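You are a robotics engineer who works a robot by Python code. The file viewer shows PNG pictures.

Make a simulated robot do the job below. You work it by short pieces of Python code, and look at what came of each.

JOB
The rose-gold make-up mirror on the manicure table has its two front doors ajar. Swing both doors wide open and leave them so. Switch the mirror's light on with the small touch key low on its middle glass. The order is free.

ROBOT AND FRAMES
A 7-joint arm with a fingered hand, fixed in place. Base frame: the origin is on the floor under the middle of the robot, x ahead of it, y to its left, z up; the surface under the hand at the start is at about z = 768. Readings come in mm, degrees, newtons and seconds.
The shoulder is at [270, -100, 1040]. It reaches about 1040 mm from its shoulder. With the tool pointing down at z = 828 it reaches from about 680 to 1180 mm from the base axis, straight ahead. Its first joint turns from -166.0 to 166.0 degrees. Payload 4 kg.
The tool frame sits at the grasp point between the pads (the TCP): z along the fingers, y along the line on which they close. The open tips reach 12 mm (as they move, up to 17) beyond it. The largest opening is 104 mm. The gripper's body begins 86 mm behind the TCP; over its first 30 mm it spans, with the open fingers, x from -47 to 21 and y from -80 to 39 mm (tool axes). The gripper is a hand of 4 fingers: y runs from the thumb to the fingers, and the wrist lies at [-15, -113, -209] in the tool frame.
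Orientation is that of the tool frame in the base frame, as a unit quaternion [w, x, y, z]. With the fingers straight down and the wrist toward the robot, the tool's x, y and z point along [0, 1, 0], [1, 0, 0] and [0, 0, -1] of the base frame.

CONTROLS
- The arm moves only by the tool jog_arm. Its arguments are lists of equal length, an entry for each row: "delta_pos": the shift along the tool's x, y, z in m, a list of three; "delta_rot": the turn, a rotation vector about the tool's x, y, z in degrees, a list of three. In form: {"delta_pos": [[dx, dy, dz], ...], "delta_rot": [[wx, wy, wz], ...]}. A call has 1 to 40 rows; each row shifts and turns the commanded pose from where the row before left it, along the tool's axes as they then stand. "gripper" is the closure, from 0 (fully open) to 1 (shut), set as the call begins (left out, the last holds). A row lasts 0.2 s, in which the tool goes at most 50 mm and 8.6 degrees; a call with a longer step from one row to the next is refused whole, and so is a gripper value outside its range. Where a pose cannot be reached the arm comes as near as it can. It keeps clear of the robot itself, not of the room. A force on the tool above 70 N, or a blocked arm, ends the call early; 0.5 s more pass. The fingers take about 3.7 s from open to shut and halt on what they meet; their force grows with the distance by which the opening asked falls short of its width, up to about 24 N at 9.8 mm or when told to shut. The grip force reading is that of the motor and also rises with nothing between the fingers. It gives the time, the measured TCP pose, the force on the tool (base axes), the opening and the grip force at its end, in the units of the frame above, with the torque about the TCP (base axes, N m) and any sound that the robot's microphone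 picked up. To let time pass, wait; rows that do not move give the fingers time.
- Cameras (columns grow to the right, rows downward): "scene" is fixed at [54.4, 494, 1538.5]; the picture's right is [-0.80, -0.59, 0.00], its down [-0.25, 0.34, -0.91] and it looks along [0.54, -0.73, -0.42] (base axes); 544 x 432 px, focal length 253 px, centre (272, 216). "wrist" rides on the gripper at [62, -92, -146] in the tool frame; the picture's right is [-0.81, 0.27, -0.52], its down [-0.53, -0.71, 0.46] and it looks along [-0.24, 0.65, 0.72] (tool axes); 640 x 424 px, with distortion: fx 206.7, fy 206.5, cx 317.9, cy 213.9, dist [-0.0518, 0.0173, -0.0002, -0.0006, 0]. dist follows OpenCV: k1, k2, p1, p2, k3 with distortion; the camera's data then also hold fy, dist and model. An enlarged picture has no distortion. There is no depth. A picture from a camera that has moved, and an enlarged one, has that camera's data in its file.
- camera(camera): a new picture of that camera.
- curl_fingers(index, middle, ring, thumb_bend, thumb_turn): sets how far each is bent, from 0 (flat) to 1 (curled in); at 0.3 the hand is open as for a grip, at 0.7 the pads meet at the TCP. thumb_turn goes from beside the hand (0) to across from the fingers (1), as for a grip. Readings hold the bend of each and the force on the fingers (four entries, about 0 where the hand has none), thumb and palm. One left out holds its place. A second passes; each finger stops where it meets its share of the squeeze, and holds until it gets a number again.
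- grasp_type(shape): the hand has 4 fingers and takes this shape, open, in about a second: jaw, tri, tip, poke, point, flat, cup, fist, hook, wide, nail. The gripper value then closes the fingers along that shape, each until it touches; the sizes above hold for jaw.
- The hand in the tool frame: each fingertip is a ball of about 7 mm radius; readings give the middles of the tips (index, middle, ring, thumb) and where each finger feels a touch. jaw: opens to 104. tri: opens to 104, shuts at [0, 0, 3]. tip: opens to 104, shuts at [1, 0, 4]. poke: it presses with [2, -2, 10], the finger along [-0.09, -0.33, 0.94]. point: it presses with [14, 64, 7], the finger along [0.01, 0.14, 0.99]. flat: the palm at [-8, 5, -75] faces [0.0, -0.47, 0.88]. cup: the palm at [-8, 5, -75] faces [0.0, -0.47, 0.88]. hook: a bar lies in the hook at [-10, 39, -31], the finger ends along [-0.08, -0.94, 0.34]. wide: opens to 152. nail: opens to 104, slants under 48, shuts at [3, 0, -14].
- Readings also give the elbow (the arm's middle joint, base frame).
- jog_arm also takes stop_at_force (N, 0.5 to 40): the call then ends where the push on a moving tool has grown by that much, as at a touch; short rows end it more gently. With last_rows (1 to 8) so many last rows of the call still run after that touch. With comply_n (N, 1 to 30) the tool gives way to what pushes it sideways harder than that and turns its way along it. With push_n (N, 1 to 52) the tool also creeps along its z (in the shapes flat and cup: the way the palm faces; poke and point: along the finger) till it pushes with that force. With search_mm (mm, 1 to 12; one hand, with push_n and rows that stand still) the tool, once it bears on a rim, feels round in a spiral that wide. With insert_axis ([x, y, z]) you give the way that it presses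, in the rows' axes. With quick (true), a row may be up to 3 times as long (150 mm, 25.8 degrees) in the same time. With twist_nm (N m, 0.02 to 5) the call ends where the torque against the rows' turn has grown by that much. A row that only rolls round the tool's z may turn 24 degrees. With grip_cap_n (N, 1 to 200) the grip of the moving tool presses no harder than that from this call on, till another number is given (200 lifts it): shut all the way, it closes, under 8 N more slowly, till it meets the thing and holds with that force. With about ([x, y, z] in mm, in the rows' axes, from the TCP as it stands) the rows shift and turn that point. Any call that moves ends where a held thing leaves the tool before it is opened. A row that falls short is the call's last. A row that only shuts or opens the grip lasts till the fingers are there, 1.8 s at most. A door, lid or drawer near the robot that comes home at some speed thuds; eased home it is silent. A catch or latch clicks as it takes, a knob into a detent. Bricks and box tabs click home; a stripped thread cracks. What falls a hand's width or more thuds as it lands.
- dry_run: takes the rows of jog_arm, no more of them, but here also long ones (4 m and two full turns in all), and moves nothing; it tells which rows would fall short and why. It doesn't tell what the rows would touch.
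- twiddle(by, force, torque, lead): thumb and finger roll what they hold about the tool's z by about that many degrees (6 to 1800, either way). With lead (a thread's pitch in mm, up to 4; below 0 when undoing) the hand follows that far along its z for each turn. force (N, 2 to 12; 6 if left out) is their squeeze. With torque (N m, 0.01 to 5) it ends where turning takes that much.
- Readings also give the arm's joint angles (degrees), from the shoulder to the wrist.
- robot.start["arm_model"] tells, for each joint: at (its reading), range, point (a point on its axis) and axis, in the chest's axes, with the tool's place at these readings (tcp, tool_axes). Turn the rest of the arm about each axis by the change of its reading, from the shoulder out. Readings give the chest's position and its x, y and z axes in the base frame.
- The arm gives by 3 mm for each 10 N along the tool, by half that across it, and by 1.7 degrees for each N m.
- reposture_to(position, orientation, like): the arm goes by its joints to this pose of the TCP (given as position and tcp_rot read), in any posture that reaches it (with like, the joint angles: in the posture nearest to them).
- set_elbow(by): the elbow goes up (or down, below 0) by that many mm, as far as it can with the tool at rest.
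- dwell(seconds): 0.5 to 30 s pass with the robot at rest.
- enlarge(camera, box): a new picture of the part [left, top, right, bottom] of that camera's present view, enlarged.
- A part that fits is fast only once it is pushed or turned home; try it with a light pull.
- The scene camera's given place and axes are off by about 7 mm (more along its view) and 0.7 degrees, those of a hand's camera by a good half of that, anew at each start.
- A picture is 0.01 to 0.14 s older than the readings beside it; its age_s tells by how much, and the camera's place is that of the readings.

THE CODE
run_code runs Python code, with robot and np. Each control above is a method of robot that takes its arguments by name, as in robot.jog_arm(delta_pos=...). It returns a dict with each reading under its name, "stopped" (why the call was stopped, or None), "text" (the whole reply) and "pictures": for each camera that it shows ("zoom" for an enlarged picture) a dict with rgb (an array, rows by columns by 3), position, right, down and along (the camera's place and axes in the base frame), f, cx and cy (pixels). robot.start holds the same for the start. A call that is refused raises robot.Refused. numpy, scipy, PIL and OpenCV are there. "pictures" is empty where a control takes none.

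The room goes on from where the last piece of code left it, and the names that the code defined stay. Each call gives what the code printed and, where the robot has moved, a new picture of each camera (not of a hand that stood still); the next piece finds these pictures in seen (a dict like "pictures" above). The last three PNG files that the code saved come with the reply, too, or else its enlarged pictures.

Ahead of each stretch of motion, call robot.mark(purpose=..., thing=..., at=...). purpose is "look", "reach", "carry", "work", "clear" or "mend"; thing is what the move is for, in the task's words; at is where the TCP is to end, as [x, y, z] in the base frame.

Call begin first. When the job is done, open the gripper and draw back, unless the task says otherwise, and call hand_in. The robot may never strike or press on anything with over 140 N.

Request:
begin()

```text
The code runs in /workdir/runs/start0.
clock: 0.0
position: [602.1, -124.4, 1159.3]
tcp_rot: [-0.001, 0.707, 0.707, 0.0]
contact_force: [-0.1, 0.6, 1.1]
torque: [0.02, 0.01, -0.03]
finger_gap: 103.7
finger_force: 0.0
shape: jaw
bend: [0.3, 0.3, 0.3, 0.3, 0.97]
finger forces: [0.0, 0.0, 0.0, 0.0, 0.1, 0.0]
fingertips: [[5.6, 58.6, 3.6], [-10.9, 58.1, 4.3], [-27.9, 59.2, 0.1], [0.0, -60.0, 1.8]]
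joint angles: [-1.7, -26.5, -7.5, 132.7, 0.5, 36.8, -6.4]
elbow: [115.2, -110.1, 1433.4]
chest position: [271.4, -0.0, 1038.6]
chest axes: [[1.0, 0.0, -0.0013], [0.0, 1.0, 0.0009], [0.0013, -0.0009, 1.0]]
at 0 s; pictures: scene, wrist
```

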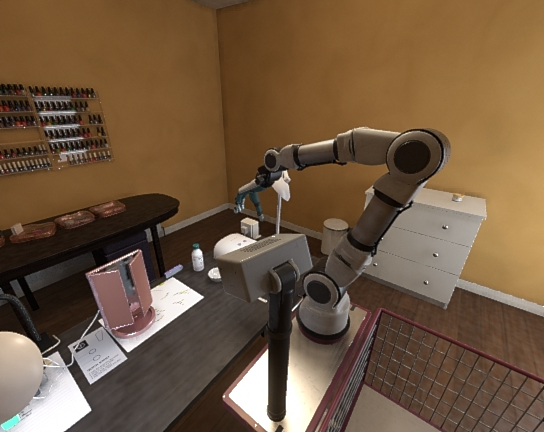

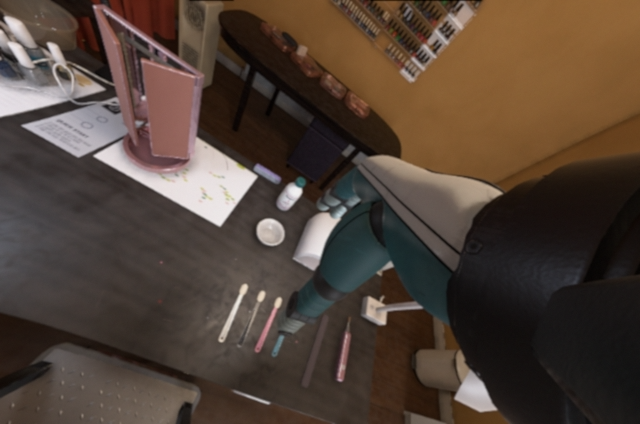

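```python
from PIL import Image
import json
print(robot.start.keys())
print(robot.start['arm_model'])
for k,v in robot.start['pictures'].items():
    print(k,{a:b for a,b in v.items() if a!='rgb'})
a=robot.enlarge(camera='scene',box=[70,235,180,360])
b=robot.enlarge(camera='wrist',box=[70,0,230,185])
for r in (a,b):
    print(r['text'])
    print({k:v for k,v in r['pictures']['zoom'].items() if k!='rgb'}, r['pictures']['zoom']['rgb'].shape)
```

```text
dict_keys(['stopped', 'text', 'clock', 'position', 'tcp_rot', 'contact_force', 'torque', 'finger_gap', 'finger_force', 'shape', 'bend', 'finger forces', 'fingertips', 'joint angles', 'elbow', 'chest position', 'chest axes', 'pictures', 'arm_model'])
{'at': [-1.72, -26.51, -7.46, 132.66, 0.54, 36.81, -6.39], 'range': [[-164.0, 164.0], [-84.0, 118.0], [-147.0, 147.0], [2.0, 147.0], [-164.0, 164.0], [-115.0, 115.0], [-172.0, 172.0]], 'point': [[-1.1, -99.2, -142.9], [-1.3, -99.1, 1.1], [-58.2, -100.7, 114.9], [-155.3, -108.6, 398.1], [-29.1, -119.8, 402.8], [215.8, -136.9, 331.3], [258.0, -137.0, 275.4]], 'axis': [[0.0013, -0.0009, -1.0], [-0.03, 0.9995, -0.0009], [-0.4473, -0.0126, 0.8943], [0.0862, 0.9946, 0.0572], [0.9578, -0.0669, -0.2797], [0.0888, 0.9938, 0.0663], [0.6029, -0.0007, -0.7978]], 'slides': [False, False, False, False, False, False, False], 'tcp': [329.6, -122.1, 122.2], 'tool_axes': [[0.0, 1.0, -0.0009], [1.0, 0.0, 0.0014], [0.0014, -0.0009, -1.0]]}
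scene {'position': array([  54.4,  494. , 1538.5]), 'right': array([-0.8041, -0.5944,  0.    ]), 'down': array([-0.2509,  0.3394, -0.9066]), 'along': array([ 0.5389, -0.729 , -0.4221]), 'f': 252.9, 'cx': 272.0, 'cy': 216.0, 'age_s': 0.107}
wrist {'position': array([ 510.1,  -61.2, 1305.8]), 'right': array([ 0.2768, -0.8105,  0.5162]), 'down': array([-0.713 , -0.5333, -0.4551]), 'along': array([ 0.6443, -0.2421, -0.7255]), 'f': 206.7, 'cx': 317.9, 'cy': 213.9, 'fy': 206.5, 'dist': array([-0.0518,  0.0173, -0.0002, -0.0006,  0.    ]), 'model': 'radial', 'age_s': 0.038}
3.46 times; it has an f, cx and cy of its own
{'position': array([  54.4,  494. , 1538.5]), 'right': array([-0.8041, -0.5944,  0.    ]), 'down': array([-0.2509,  0.3394, -0.9066]), 'along': array([ 0.5389, -0.729 , -0.4221]), 'f': 874.0, 'cx': 780.0, 'cy': -65.7, 'age_s': 0.107} (432, 544, 3)
2.19 times; it has an f, cx and cy of its own
{'position': array([ 510.1,  -61.2, 1305.8]), 'right': array([ 0.2768, -0.8105,  0.5162]), 'down': array([-0.713 , -0.5333, -0.4551]), 'along': array([ 0.6443, -0.2421, -0.7255]), 'f': 452.0, 'cx': 698.2, 'cy': 486.2, 'age_s': 0.038} (422, 640, 3)
at 0 s; pictures: 002_zoom.png, 003_zoom.png
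```

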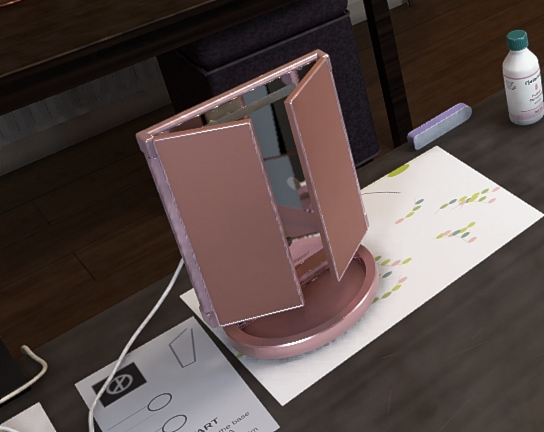

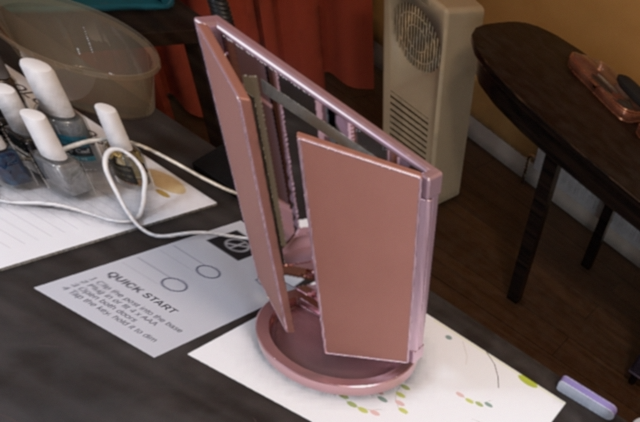

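```python
import cv2
def save(p,name,s=1):
    im=Image.fromarray(p['rgb'].astype(np.uint8))
    if s!=1: im=im.resize((int(im.width*s),int(im.height*s)),Image.LANCZOS)
    im.save(name)
S0=robot.enlarge(camera='scene',box=[78,245,168,345])['pictures']['zoom']
W0=robot.enlarge(camera='wrist',box=[85,0,215,180])['pictures']['zoom']
Q=robot.enlarge(camera='wrist',box=[15,95,135,165])['pictures']['zoom']
save(S0,'s0.png',2);save(W0,'w0.png',2);save(Q,'q.png',1.5)
for p in (S0,W0): print(p['f'],p['cx'],p['cy'],p['rgb'].shape)
```

```text
1092.5 915.7 -125.3 (432, 544, 3)
464.4 708.5 499.5 (422, 640, 3)
at 0 s; pictures: s0.png, w0.png, q.png
```

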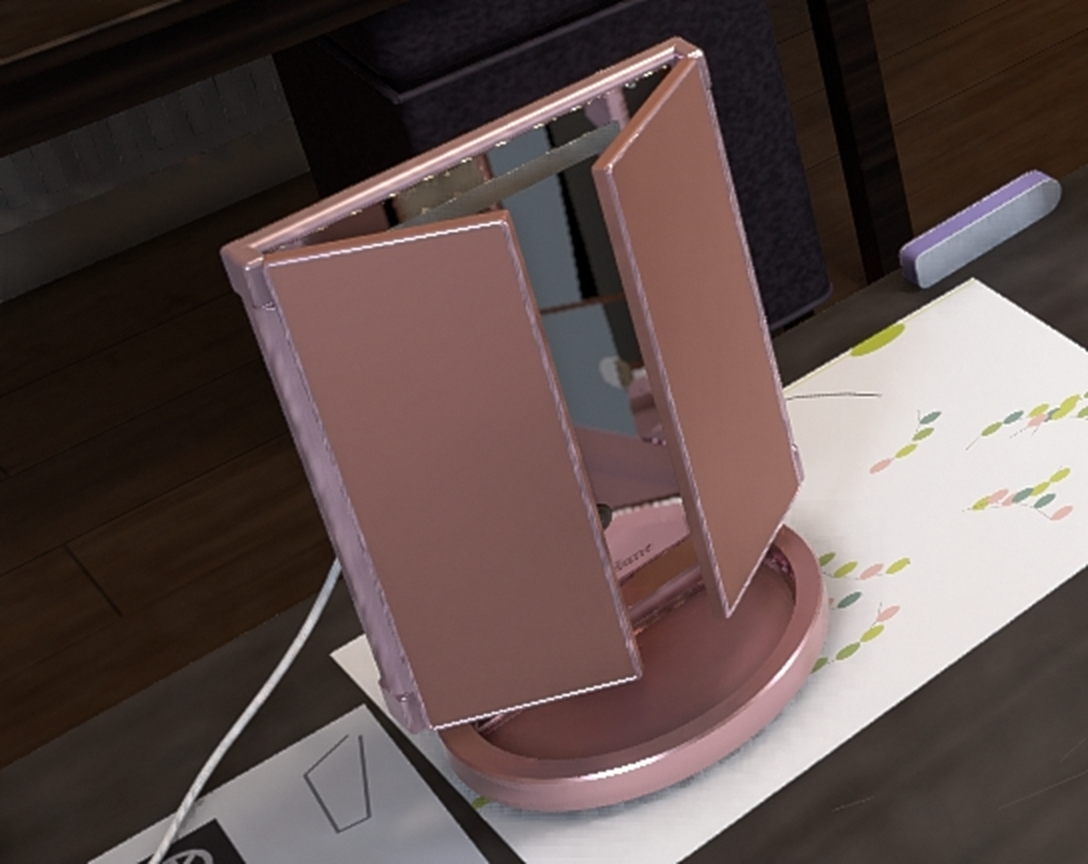

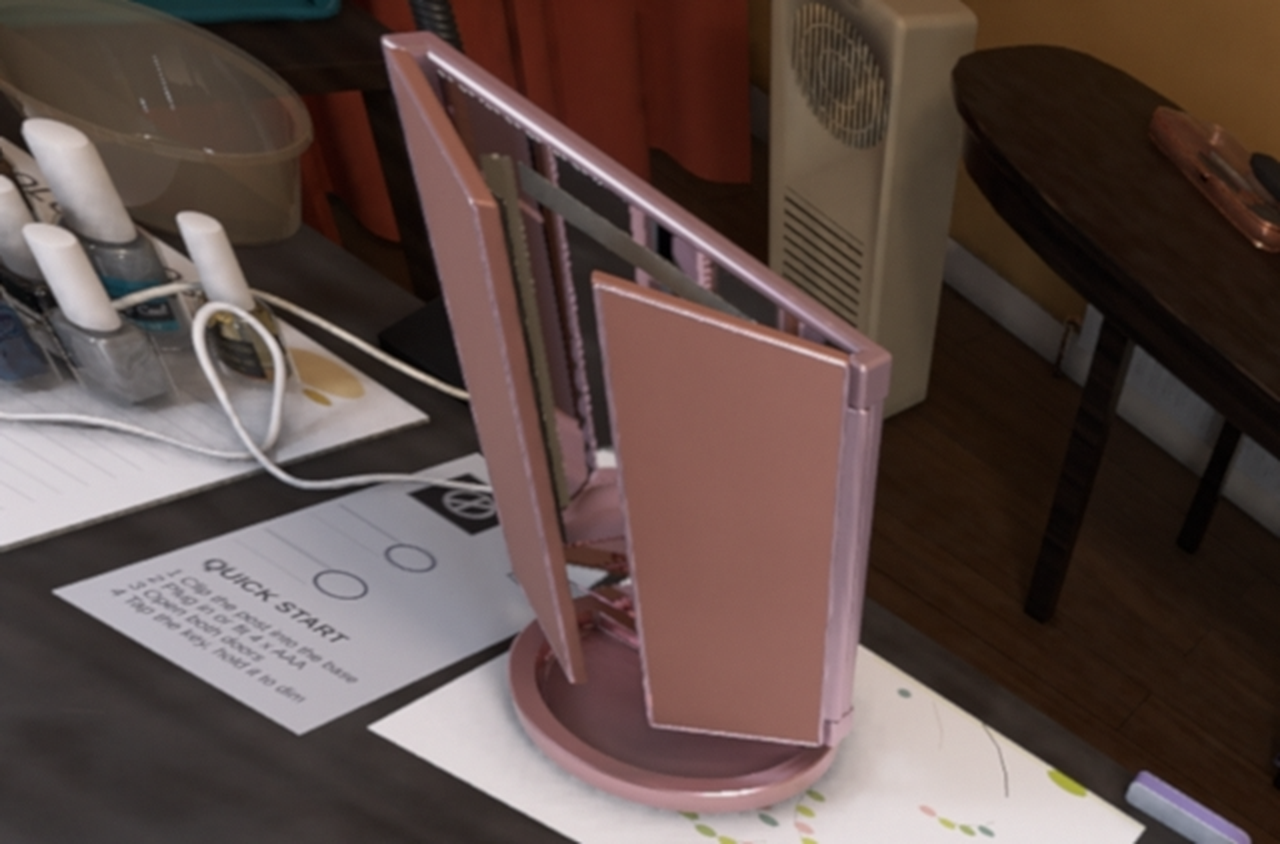

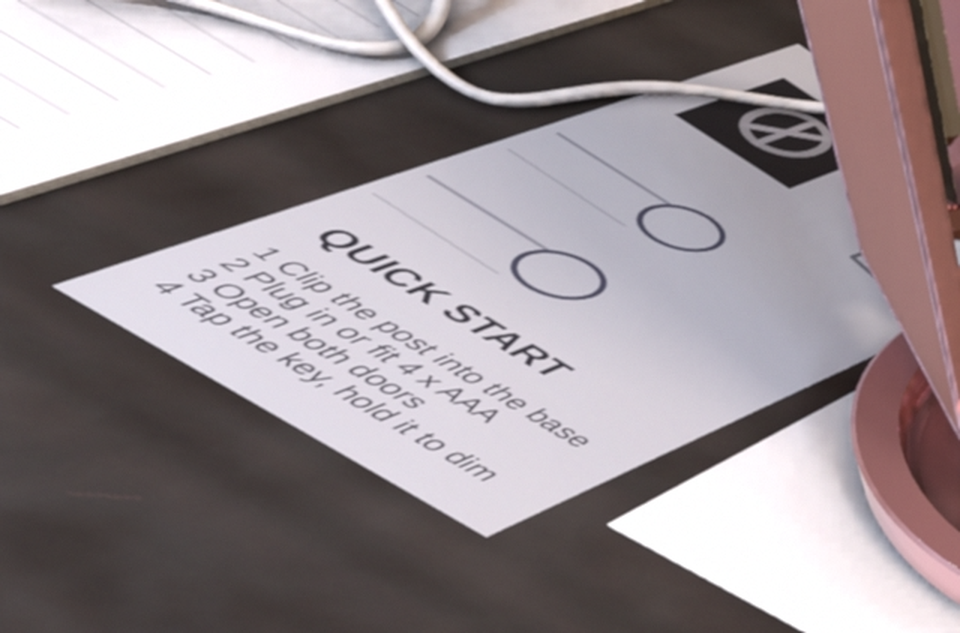

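```python
np.set_printoptions(precision=2,suppress=True)
def ray(p,u,v,s=1):
    u=(u+0.5)/s-0.5; v=(v+0.5)/s-0.5
    if 'dist' in p and p.get('dist') is not None:
        K=np.array([[p['f'],0,p['cx']],[0,p.get('fy',p['f']),p['cy']],[0,0,1.]])
        x,y=cv2.undistortPoints(np.array([[[u,v]]],float),K,np.array(p['dist'],float))[0,0]
    else:
        x=(u-p['cx'])/p['f']; y=(v-p['cy'])/p['f']
    d=np.array(p['along'])+x*np.array(p['right'])+y*np.array(p['down'])
    return np.array(p['position'],float),d/np.linalg.norm(d)
def tri(*rs):
    A=np.zeros((3,3));b=np.zeros(3)
    for o,d in rs:
        M=np.eye(3)-np.outer(d,d);A+=M;b+=M@o
    X=np.linalg.solve(A,b)
    return X,[float(np.linalg.norm(np.cross(X-o,d))) for o,d in rs]
def onz(r,z):
    o,d=r; return o+d*(z-o[2])/d[2]
def proj(p,X,s=1):
    d=np.array(X,float)-p['position']
    x=d@p['right']/(d@p['along']);y=d@p['down']/(d@p['along'])
    if 'dist' in p and p.get('dist') is not None:
        k1,k2,p1,p2,k3=p['dist'];r2=x*x+y*y
        q=1+k1*r2+k2*r2*r2+k3*r2**3
        x,y=x*q+2*p1*x*y+p2*(r2+2*x*x), y*q+p1*(r2+2*y*y)+2*p2*x*y
    return np.array([(x*p['f']+p['cx']+.5)*s-.5,(y*p.get('fy',p['f'])+p['cy']+.5)*s-.5])
pairs={'Lth':((267,265),(388,55)),'Ltf':((507,222),(476,206)),'Lbf':((639,677),(572,682)),
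'Rtf':((607,171),(596,285)),'Rth':((697,62),(846,364)),'Rbh':((802,482),(823,744)),'Rbf':((729,616),(651,724)),
'paper':((973,279),(1145,828)),'frameTRback':((680,38),(891,353)),'frameTLback':((221,247),(428,32))}
P={}
for k,(a,b) in pairs.items():
    X,e=tri(ray(S0,*a,2),ray(W0,*b,2));P[k]=X;print(k,X,np.round(e,1))
for a,b in [('Lth','Ltf'),('Ltf','Lbf'),('Rth','Rtf'),('Rbh','Rbf'),('Rtf','Rbf'),('Rth','Rbh'),('Lth','Rth')]:
    d=P[b]-P[a];print(a,b,d,np.linalg.norm(d),np.degrees(np.arctan2(d[1],d[0])))
S1=robot.enlarge(camera='scene',box=[0,215,270,432])['pictures']['zoom']
save(S1,'s1.png',2)
W1=robot.camera(camera='wrist')['pictures']['wrist'];save(W1,'w1.png',2)
S2=robot.enlarge(camera='scene',box=[170,110,460,350])['pictures']['zoom']
save(S2,'s2.png',2)
```

```text
Lth [ 854.31  322.8  1046.46] [8.8 8.8]
Ltf [ 815.6   260.42 1045.74] [7.6 7.6]
Lbf [816.18 261.38 821.57] [9.1 9.1]
Rtf [ 817.94  223.35 1045.53] [7.6 7.6]
Rth [ 862.81  165.13 1046.13] [7. 7.]
Rbh [863.72 163.57 823.37] [8.5 8.5]
Rbf [817.87 223.15 821.97] [8.4 8.4]
paper [983.35   4.93 777.83] [8.5 8.5]
frameTRback [ 883.78  160.97 1047.58] [6.7 6.7]
frameTLback [ 875.89  328.99 1048.12] [8.7 8.7]
Lth Ltf [-38.7  -62.39  -0.72] 73.41900211548428 -121.8128416888764
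Ltf Lbf [   0.58    0.96 -224.17] 224.17711710712027 58.93098193442187
Rth Rtf [-44.87  58.22  -0.6 ] 73.50373579744826 127.62306171467488
Rbh Rbf [-45.85  59.58  -1.39] 75.19338018901168 127.57988878868349
Rtf Rbf [  -0.08   -0.2  -223.56] 223.5639247832582 -110.21838003864723
Rth Rbh [   0.9    -1.57 -222.77] 222.775284912744 -60.033468592310925
Lth Rth [   8.51 -157.67   -0.33] 157.899999566395 -86.9119292707485
at 0 s; pictures: s1.png, w1.png, s2.png
```

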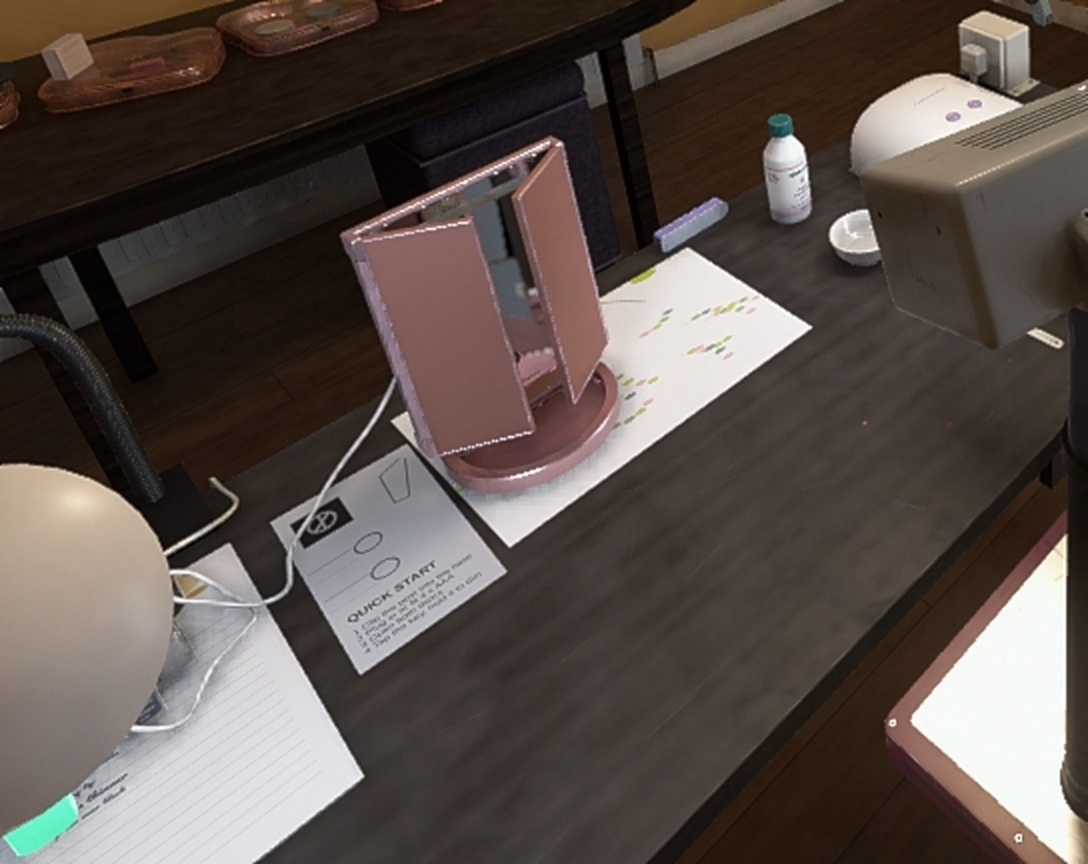

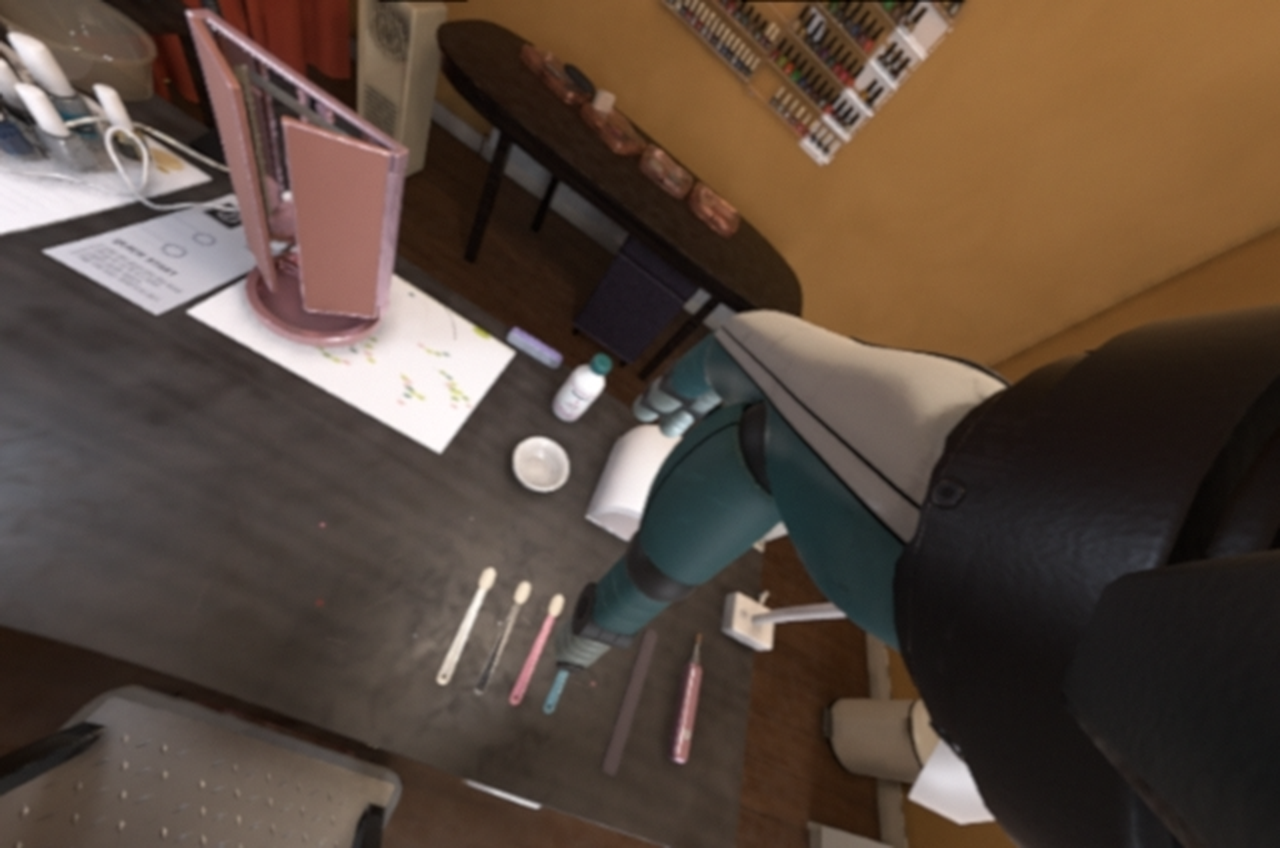

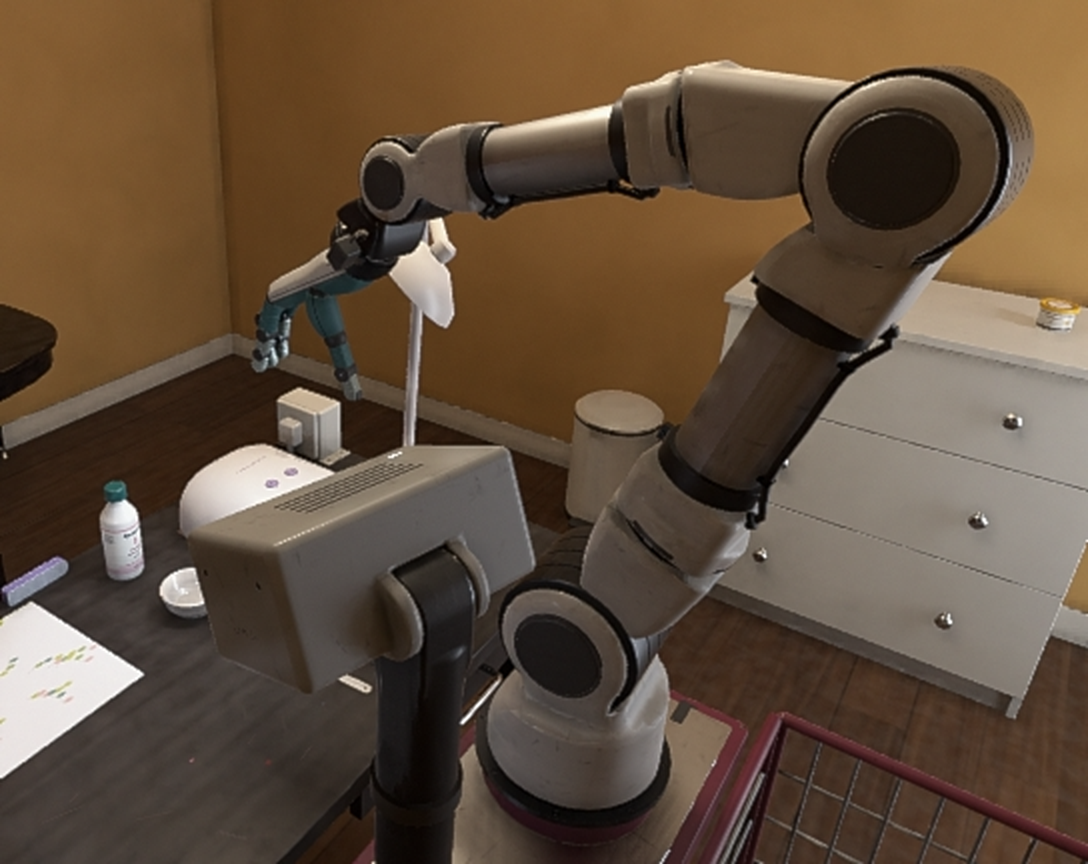

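```python
from scipy.spatial.transform import Rotation as Rot
def Rq(q): return Rot.from_quat([q[1],q[2],q[3],q[0]]).as_matrix()
st=robot.start
R0=Rq(st['tcp_rot']);p0=np.array(st['position'])
tips0=[p0+R0@np.array(t) for t in st['fingertips']]
SF=robot.enlarge(camera='scene',box=[222,165,292,230])['pictures']['zoom']
WF=robot.enlarge(camera='wrist',box=[240,160,400,350])['pictures']['zoom']
def over(p,pts,name,s=2,rad=None,lines=()):
    im=cv2.resize(p['rgb'].astype(np.uint8),None,fx=s,fy=s,interpolation=cv2.INTER_CUBIC)
    for X in pts:
        u=proj(p,X,s)
        r=3 if rad is None else int(rad*p['f']*s/((np.array(X)-p['position'])@p['along']))
        cv2.circle(im,(int(round(u[0])),int(round(u[1]))),r,(255,255,0),1,cv2.LINE_AA)
    for a,b in lines:
        u=proj(p,a,s);v=proj(p,b,s)
        cv2.line(im,tuple(int(round(x)) for x in u),tuple(int(round(x)) for x in v),(0,255,0),1,cv2.LINE_AA)
    Image.fromarray(im).save(name)
over(SF,tips0,'sf.png',2,7);over(WF,tips0,'wf.png',2,7)
for t in tips0: print(proj(SF,t,2),proj(WF,t,2))
W2=robot.enlarge(camera='wrist',box=[140,130,330,320])['pictures']['zoom'];save(W2,'w2.png',2)
```

```text
[300.75 631.81] [674.55 203.37]
[342.62 615.3 ] [725.22 241.99]
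[379.66 581.55] [788.99 267.3 ]
[649.4  728.82] [527.51 727.41]
at 0 s; pictures: sf.png, wf.png, w2.png
```

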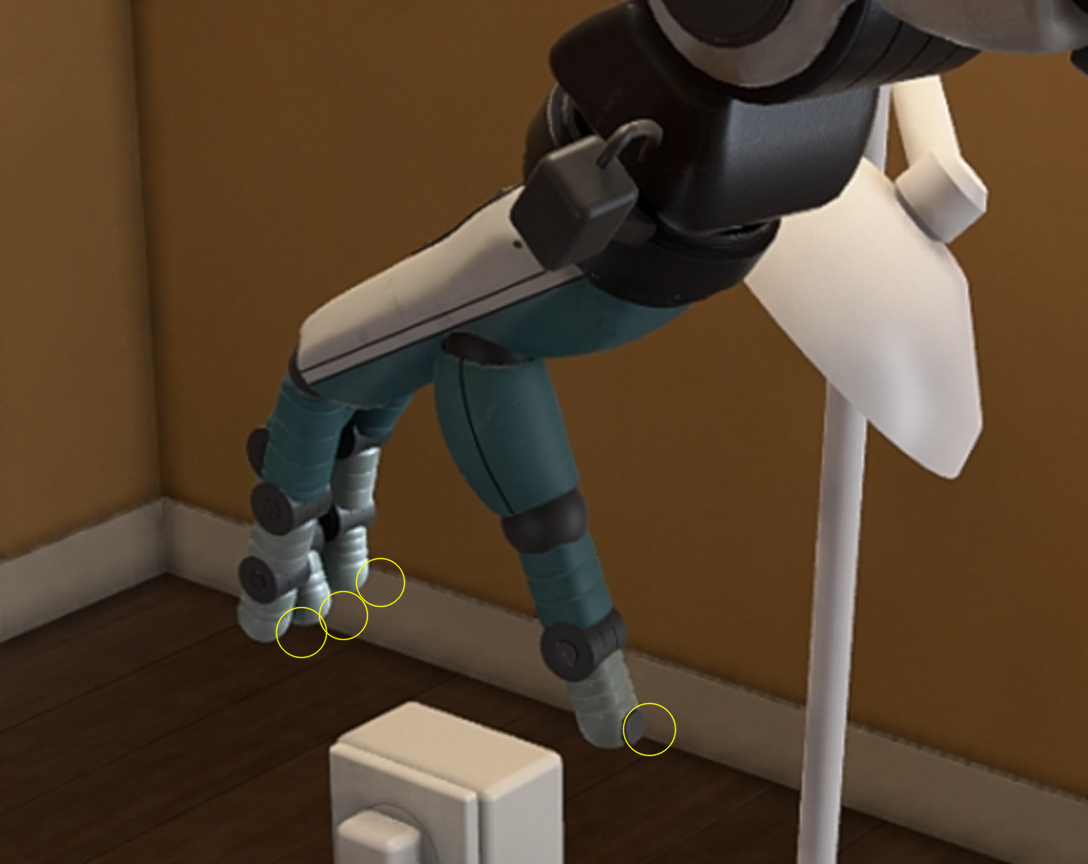

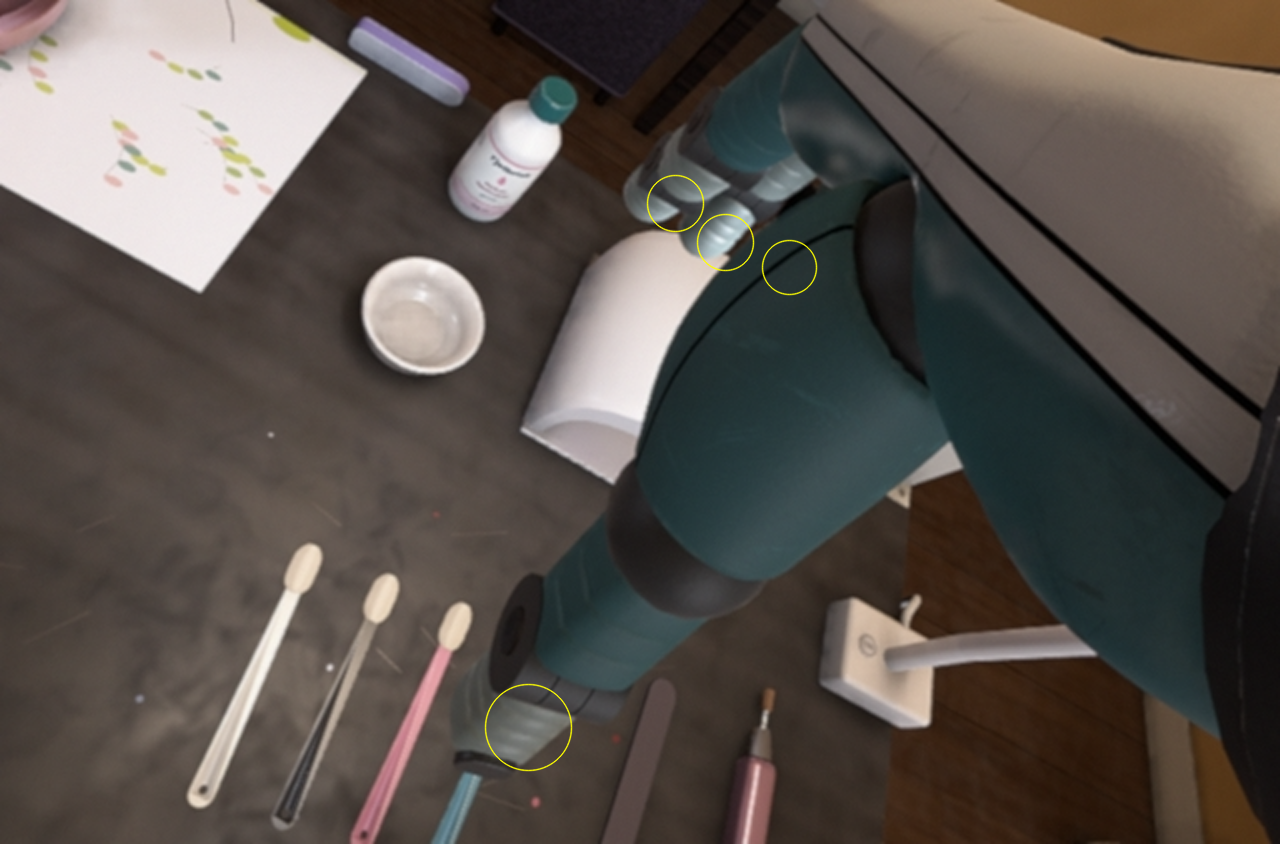

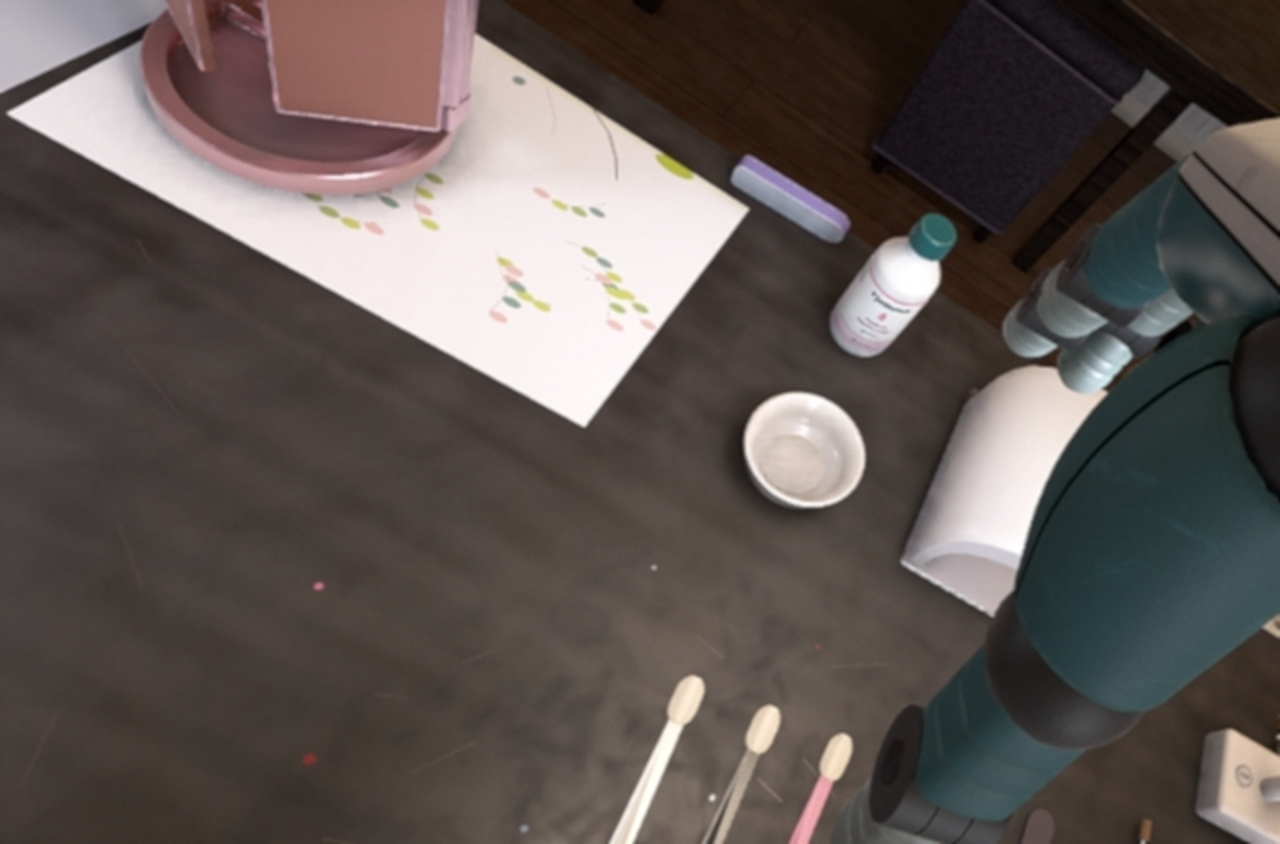

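```python
from scipy.optimize import least_squares
def corr(p,x):
    # x: rot (deg, camera axes), trans (mm, camera axes)
    C=np.array([p['right'],p['down'],p['along']],float).T
    q=dict(p);q['position']=np.array(p['position'],float)+C@x[3:6]
    C2=C@Rot.from_rotvec(np.radians(x[:3])).as_matrix()
    q['right'],q['down'],q['along']=C2.T
    return q
OBS=[] # (name or fixed point, cam kind, pic, uv, s, sigma px)
for k,(a,b) in pairs.items():
    if k.startswith('frame'): continue
    OBS+= [(k,'s',S0,a,2,3),(k,'w',W0,b,2,3)]
tb={'pNR':((812,327),W2,(585,427)),'pNL':((510,547),W2,(7,114)),'qNL':((360,674),W0,(53,592)),'qNR':((507,573),W0,(299,734)),
'qFL':((271,521),W0,(478,453)),'lFR':((229,543),W0,(429,418)),'d1':((865,423),W2,(319,586)),'d2':((949,425),W2,(310,759)),'cap':((780,120),W2,(936,231))}
for k,(a,W,b) in tb.items(): OBS+=[(k,'s',S1,a,2,1.5),(k,'w',W,b,2,2)]
TABLE=['paper','pNR','pNL','qNL','qNR','qFL','d1','d2']
FIX=[(tips0[0],'s',SF,(263,616),2,5),(tips0[1],'s',SF,(305,599),2,5),(tips0[2],'s',SF,(343,567),2,5),(tips0[3],'s',SF,(611,719),2,5),
(tips0[0],'w',WF,(651,196),2,5),(tips0[1],'w',WF,(706,233),2,5),(tips0[3],'w',WF,(497,733),2,10)]
def BA(verbose=True):
    names=sorted({o[0] for o in OBS})
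    names=[n for n in names if sum(o[0]==n for o in OBS)>1]
    X0=[tri(*[ray(o[2],*o[3],o[4]) for o in OBS if o[0]==n])[0] for n in names]
    def res(x):
        c={'s':x[:6],'w':x[6:12]};X=dict(zip(names,x[12:].reshape(-1,3)));r=[];cache={}
        def cp(p,k):
            if id(p) not in cache: cache[id(p)]=corr(p,c[k])
            return cache[id(p)]
        for n,k,p,uv,s,sg in OBS:
            if n in X: r+=list((proj(cp(p,k),X[n],s)-uv)/sg)
        for Xf,k,p,uv,s,sg in FIX: r+=list((proj(cp(p,k),Xf,s)-uv)/sg)
        zs=np.array([X[n][2] for n in TABLE]);r+=list((zs-zs.mean())/1.0)+[(zs.mean()-768)/5]
        r+=list(x[:6]/[.6,.6,.6,6,6,10])+list(x[6:12]/[.4,.4,.4,4,4,5])
        return np.array(r)
    sol=least_squares(res,np.r_[np.zeros(12),np.ravel(X0)],loss='soft_l1')
    X=dict(zip(names,sol.x[12:].reshape(-1,3)))
    sd=np.sqrt(np.diag(np.linalg.inv(sol.jac.T@sol.jac)))
    if verbose:
        print('cam',sol.x[:12],'rms',np.sqrt(np.mean(sol.fun**2)),'max',np.abs(sol.fun).max())
        for i,n in enumerate(names): print(n,X[n],sd[12+3*i:15+3*i])
    return sol.x[:6],sol.x[6:12],X,sol
cs,cw,X,sol=BA()
for a,b in [('Lth','Ltf'),('Ltf','Lbf'),('Rth','Rtf'),('Rbh','Rbf'),('Rtf','Rbf'),('Rth','Rbh'),('Lth','Rth')]:
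    d=X[b]-X[a];print(a,b,d,np.linalg.norm(d),np.degrees(np.arctan2(d[1],d[0])))
print('table edge',onz(ray(corr(S1,cs),670,860,2),768),onz(ray(corr(S1,cs),1060,440,2),768))
print('polish',onz(ray(corr(W0,cw),260,375,2),772),onz(ray(corr(W0,cw),140,405,2),772))
for uv in [(440,745),(500,775),(600,778),(700,742),(790,670),(822,590),(790,530)]: print('base',onz(ray(corr(S0,cs),*uv,2),788))
```

```text
cam [-0.1   0.41 -0.72  3.54  1.02  1.49 -0.15  0.09  0.31  4.97  1.18  2.42] rms 0.304342637582641 max 1.242611451114355
Lbf [815.77 254.19 813.4 ] [4.74 3.22 3.71]
Ltf [ 815.54  253.09 1039.93] [3.83 3.02 2.28]
Lth [ 854.93  315.59 1039.96] [4.4  3.45 2.43]
Rbf [817.2  215.69 813.85] [4.65 3.01 3.78]
Rbh [863.15 155.58 815.19] [4.92 2.77 3.95]
Rtf [ 817.66  215.88 1039.85] [3.7  2.79 2.27]
Rth [ 861.89  157.29 1040.75] [3.92 2.54 2.42]
cap [ 935.02 -119.93  906.15] [6.16 2.88 4.64]
d1 [624.44  46.71 769.38] [3.13 2.22 3.74]
d2 [559.11   0.48 769.42] [2.86 2.18 3.74]
lFR [946.82 448.99 770.94] [6.78 4.68 4.21]
pNL [761.   311.88 769.46] [4.76 3.62 3.77]
pNR [763.79  -6.57 769.48] [3.73 2.18 3.79]
paper [982.39  -4.48 769.33] [5.82 2.92 3.82]
qFL [945.13 420.81 769.56] [6.64 4.48 3.84]
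qNL [745.86 428.46 769.27] [5.24 4.44 3.82]
qNR [741.57 324.5  769.14] [4.71 3.71 3.78]
Lth Ltf [-39.39 -62.5   -0.03] 73.87458301204278 -122.22178429382008
Ltf Lbf [   0.23    1.1  -226.53] 226.5286046715392 78.01772362058834
Rth Rtf [-44.23  58.6   -0.91] 73.41880140038981 127.04486503212274
Rbh Rbf [-45.95  60.11  -1.34] 75.66914820772509 127.39628973733427
Rtf Rbf [  -0.46   -0.19 -226.  ] 225.9999395625546 -157.41489036983754
Rth Rbh [   1.26   -1.7  -225.56] 225.57334462070935 -53.518907140421014
Lth Rth [   6.96 -158.3     0.79] 158.45676130919745 -87.48085570823329
table edge [462.91 359.28 768.  ] [465.15 -50.41 768.  ]
polish [907.63 499.21 772.  ] [852.26 500.12 772.  ]
base [872.6  311.49 788.  ]
base [838.63 303.78 788.  ]
base [805.63 280.6  788.  ]
base [790.66 247.67 788.  ]
base [795.73 205.87 788.  ]
base [825.49 173.54 788.  ]
base [869.64 162.69 788.  ]
at 0 s; pictures: none, as the robot has not moved
```

```python
robot.mark(purpose='reach',thing='left door of the make-up mirror',at=[700,215,870])
r=robot.grasp_type(shape='point');print(r['text'])
cur=r
R0=Rq(r['tcp_rot']);p0=np.array(r['position'])
tips1=[p0+R0@np.array(t) for t in r['fingertips']]
SF1=robot.enlarge(camera='scene',box=[222,165,292,230])['pictures']['zoom']
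WF1=robot.enlarge(camera='wrist',box=[260,140,420,290])['pictures']['zoom']
over(corr(SF1,cs),tips1,'sf.png',2,7);over(corr(WF1,cw),tips1,'wf.png',2,7)
for t in tips1: print(proj(corr(SF1,cs),t,2),proj(corr(WF1,cw),t,2))
```

```text
clock: 1.6
position: [601.7, -124.5, 1159.5]
tcp_rot: [-0.002, 0.707, 0.707, 0.0]
contact_force: [-0.5, 0.0, -0.1]
torque: [-0.02, -0.02, -0.02]
finger_gap: 0.1
finger_force: 0.1
shape: point
bend: [0.26, 0.96, 0.97, 0.85, 0.51]
finger forces: [0.0, 0.1, 0.0, 0.1, 0.1, 0.1]
fingertips: [[12.7, 62.9, 0.9], [-9.6, -9.1, -51.4], [-25.3, -9.6, -58.9], [17.1, 39.6, -22.6]]
joint angles: [-1.7, -26.5, -7.5, 132.6, 0.6, 36.9, -6.4]
elbow: [115.1, -111.6, 1437.5]
chest position: [271.4, -0.0, 1038.6]
chest axes: [[1.0, 0.0, -0.0013], [0.0, 1.0, 0.0009], [0.0013, -0.0009, 1.0]]
[235.25 611.24] [525.83 320.82]
[483.17 470.45] [744.95 593.1 ]
[522.53 427.63] [886.64 639.58]
[282.14 557.86] [542.04 326.14]
at 2 s; pictures: scene, wrist, sf.png, wf.png
```

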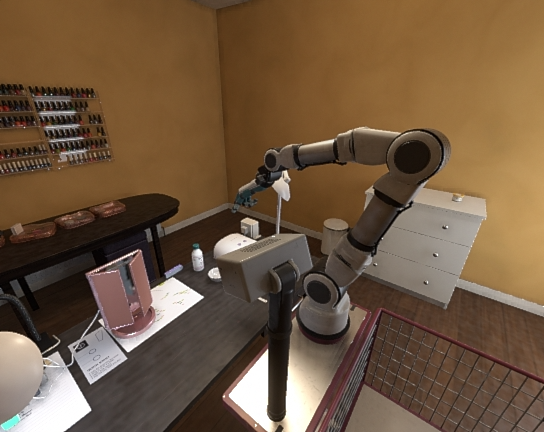

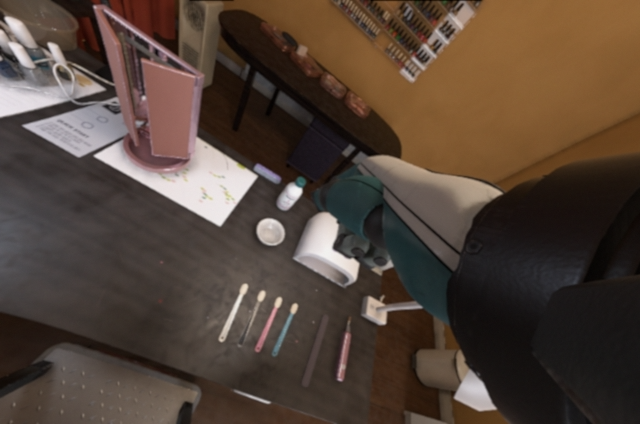

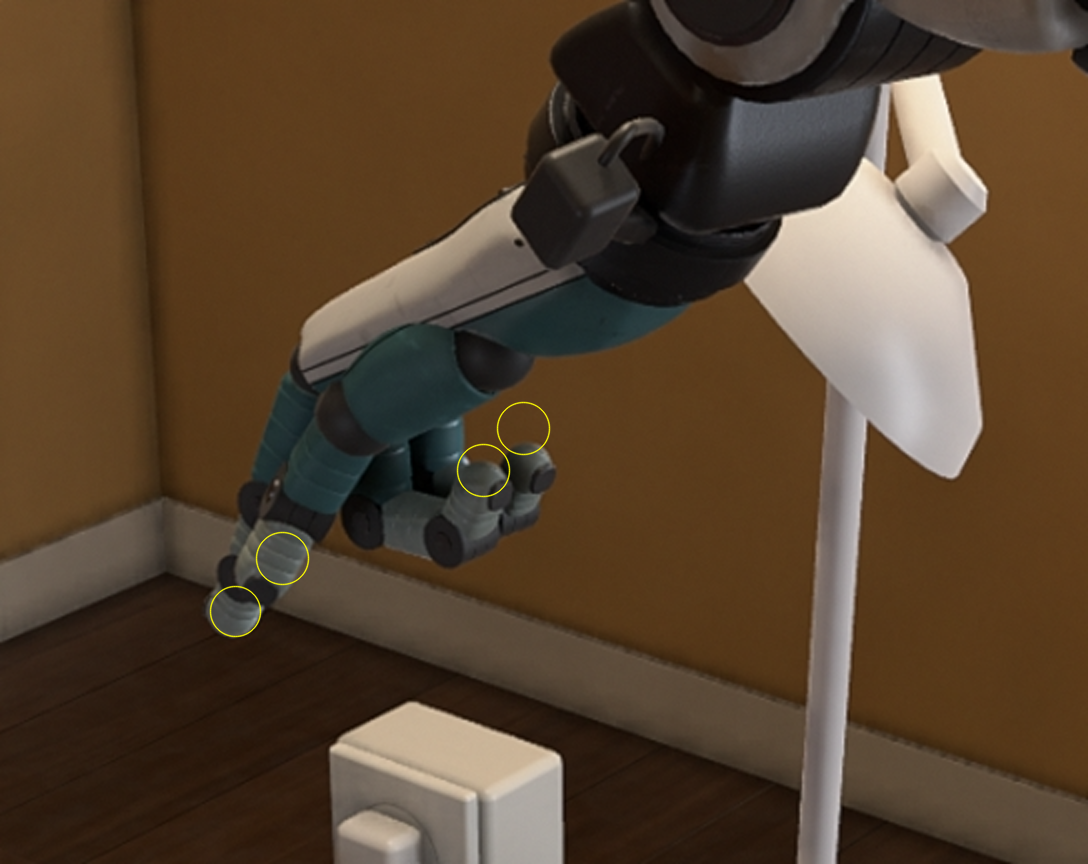

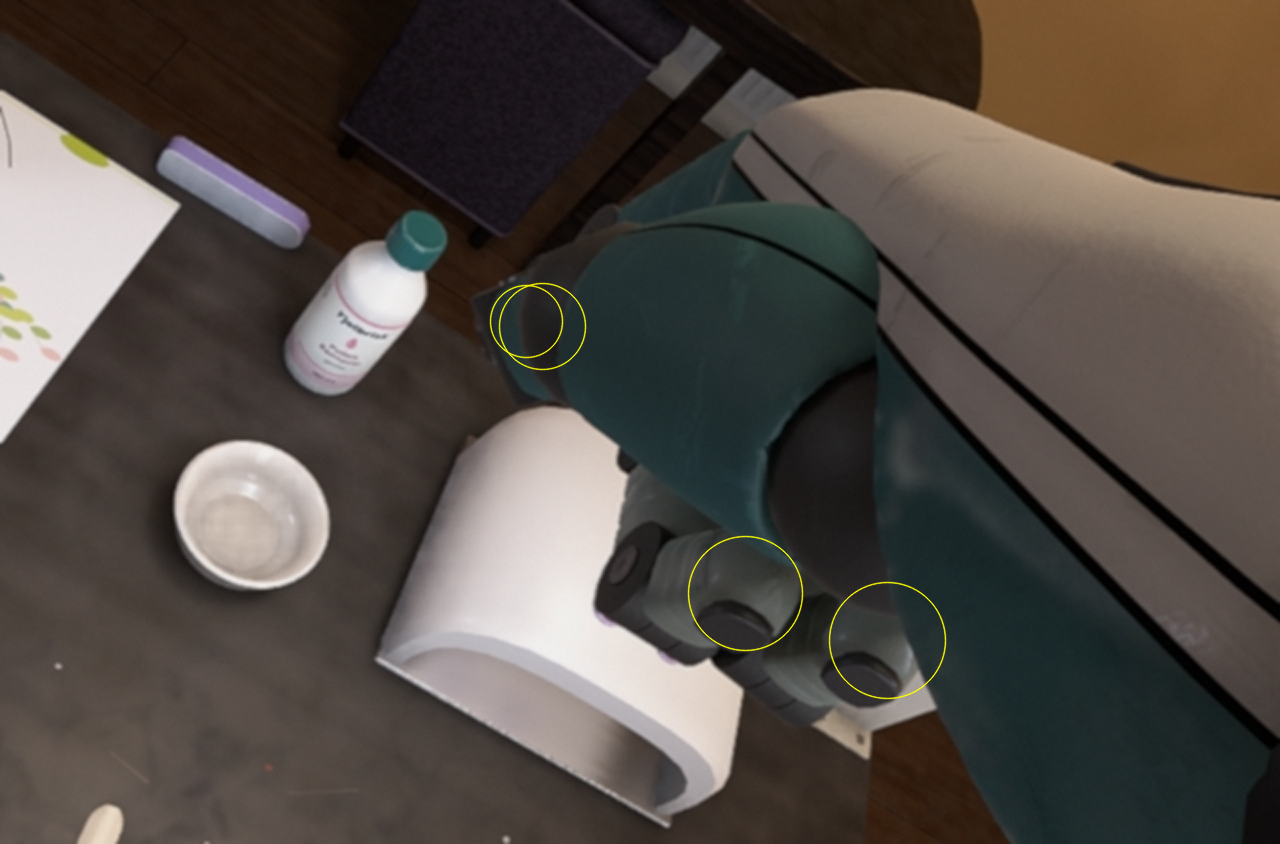

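```python
from scipy.spatial.transform import Slerp
TIP=np.array([13.0,63.0,0.8])
def Rhp(head,pitch):
    h=np.radians(head);a=np.radians(pitch)
    f=np.array([np.cos(h),np.sin(h),0]);l=np.array([-np.sin(h),np.cos(h),0]);u=np.array([0,0,1.])
    z=f*np.cos(a)-u*np.sin(a);return np.array([l,np.cross(z,l),z]).T
def pose(r): return np.array(r['position'],float),Rq(r['tcp_rot'])
def tip(r):
    p,R=pose(r);return p+R@np.array(r['fingertips'][0])
def rows(p,R,poses):
    dp=[];dr=[]
    for q,Q in poses:
        dp.append((R.T@(q-p)/1000).tolist());dr.append(np.degrees(Rot.from_matrix(R.T@Q).as_rotvec()).tolist());p,R=q,Q
    return dict(delta_pos=dp,delta_rot=dr)
def ease(n):
    t=np.arange(1,n+1)/n;return 0.5-0.5*np.cos(np.pi*t)
def line(p,R,q,Q,n):
    s=Slerp([0,1],Rot.from_matrix([R,Q]))
    return [(p+(q-p)*t,s(min(t,1)).as_matrix()) for t in ease(n)]
RA=Rhp(2.5,47)
tA=np.array([755,232,875.]);pA=tA-RA@TIP
p,R=pose(cur)
rw=rows(p,R,line(p,R,pA,RA,17))
print(pA,pA+RA@[-15,-113,-209],np.linalg.norm(rw['delta_pos'],axis=1).max())
print(robot.dry_run(**rw)['text'])
ex=[(np.array(t)-RA@TIP,RA) for t in ([835,236,865],[800,315,865],[840,380,865],[780,380,865],[835,236,865],[805,155,865],[850,95,865],[860,236,855],[700,236,950])]
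print(robot.dry_run(**rows(p,R,line(p,R,pA,RA,17)+ex))['text'])
```

```text
[708.99 216.98 832.62] [484.68 192.17 908.41] 0.04472590088031277
would fall short: row 6, 7, 8, 9, 10, 11, 12, 13, 14, 15, 16 (row 6: joint 4 at its end (1 is at the shoulder); short by 13.0 mm and 1.0 degrees; another posture of the arm reaches the last pose)
fingertips at the last pose, as now bent (base frame): [[755.0, 232.0, 875.0], [669.0, 206.0, 866.0], [663.0, 190.0, 869.0], [721.0, 235.0, 875.0]]
would fall short: row 6, 7, 8, 9, 10, 11, 12, 13, 14, 15, 16, 17, 18, 19 (row 6: joint 4 at its end (1 is at the shoulder); short by 13.0 mm and 1.0 degrees; another posture of the arm reaches the last pose)
fingertips at the last pose, as now bent (base frame): [[700.0, 237.0, 950.0], [613.0, 210.0, 941.0], [608.0, 195.0, 944.0], [666.0, 239.0, 950.0]]
at 2 s; pictures: scene, wrist
```

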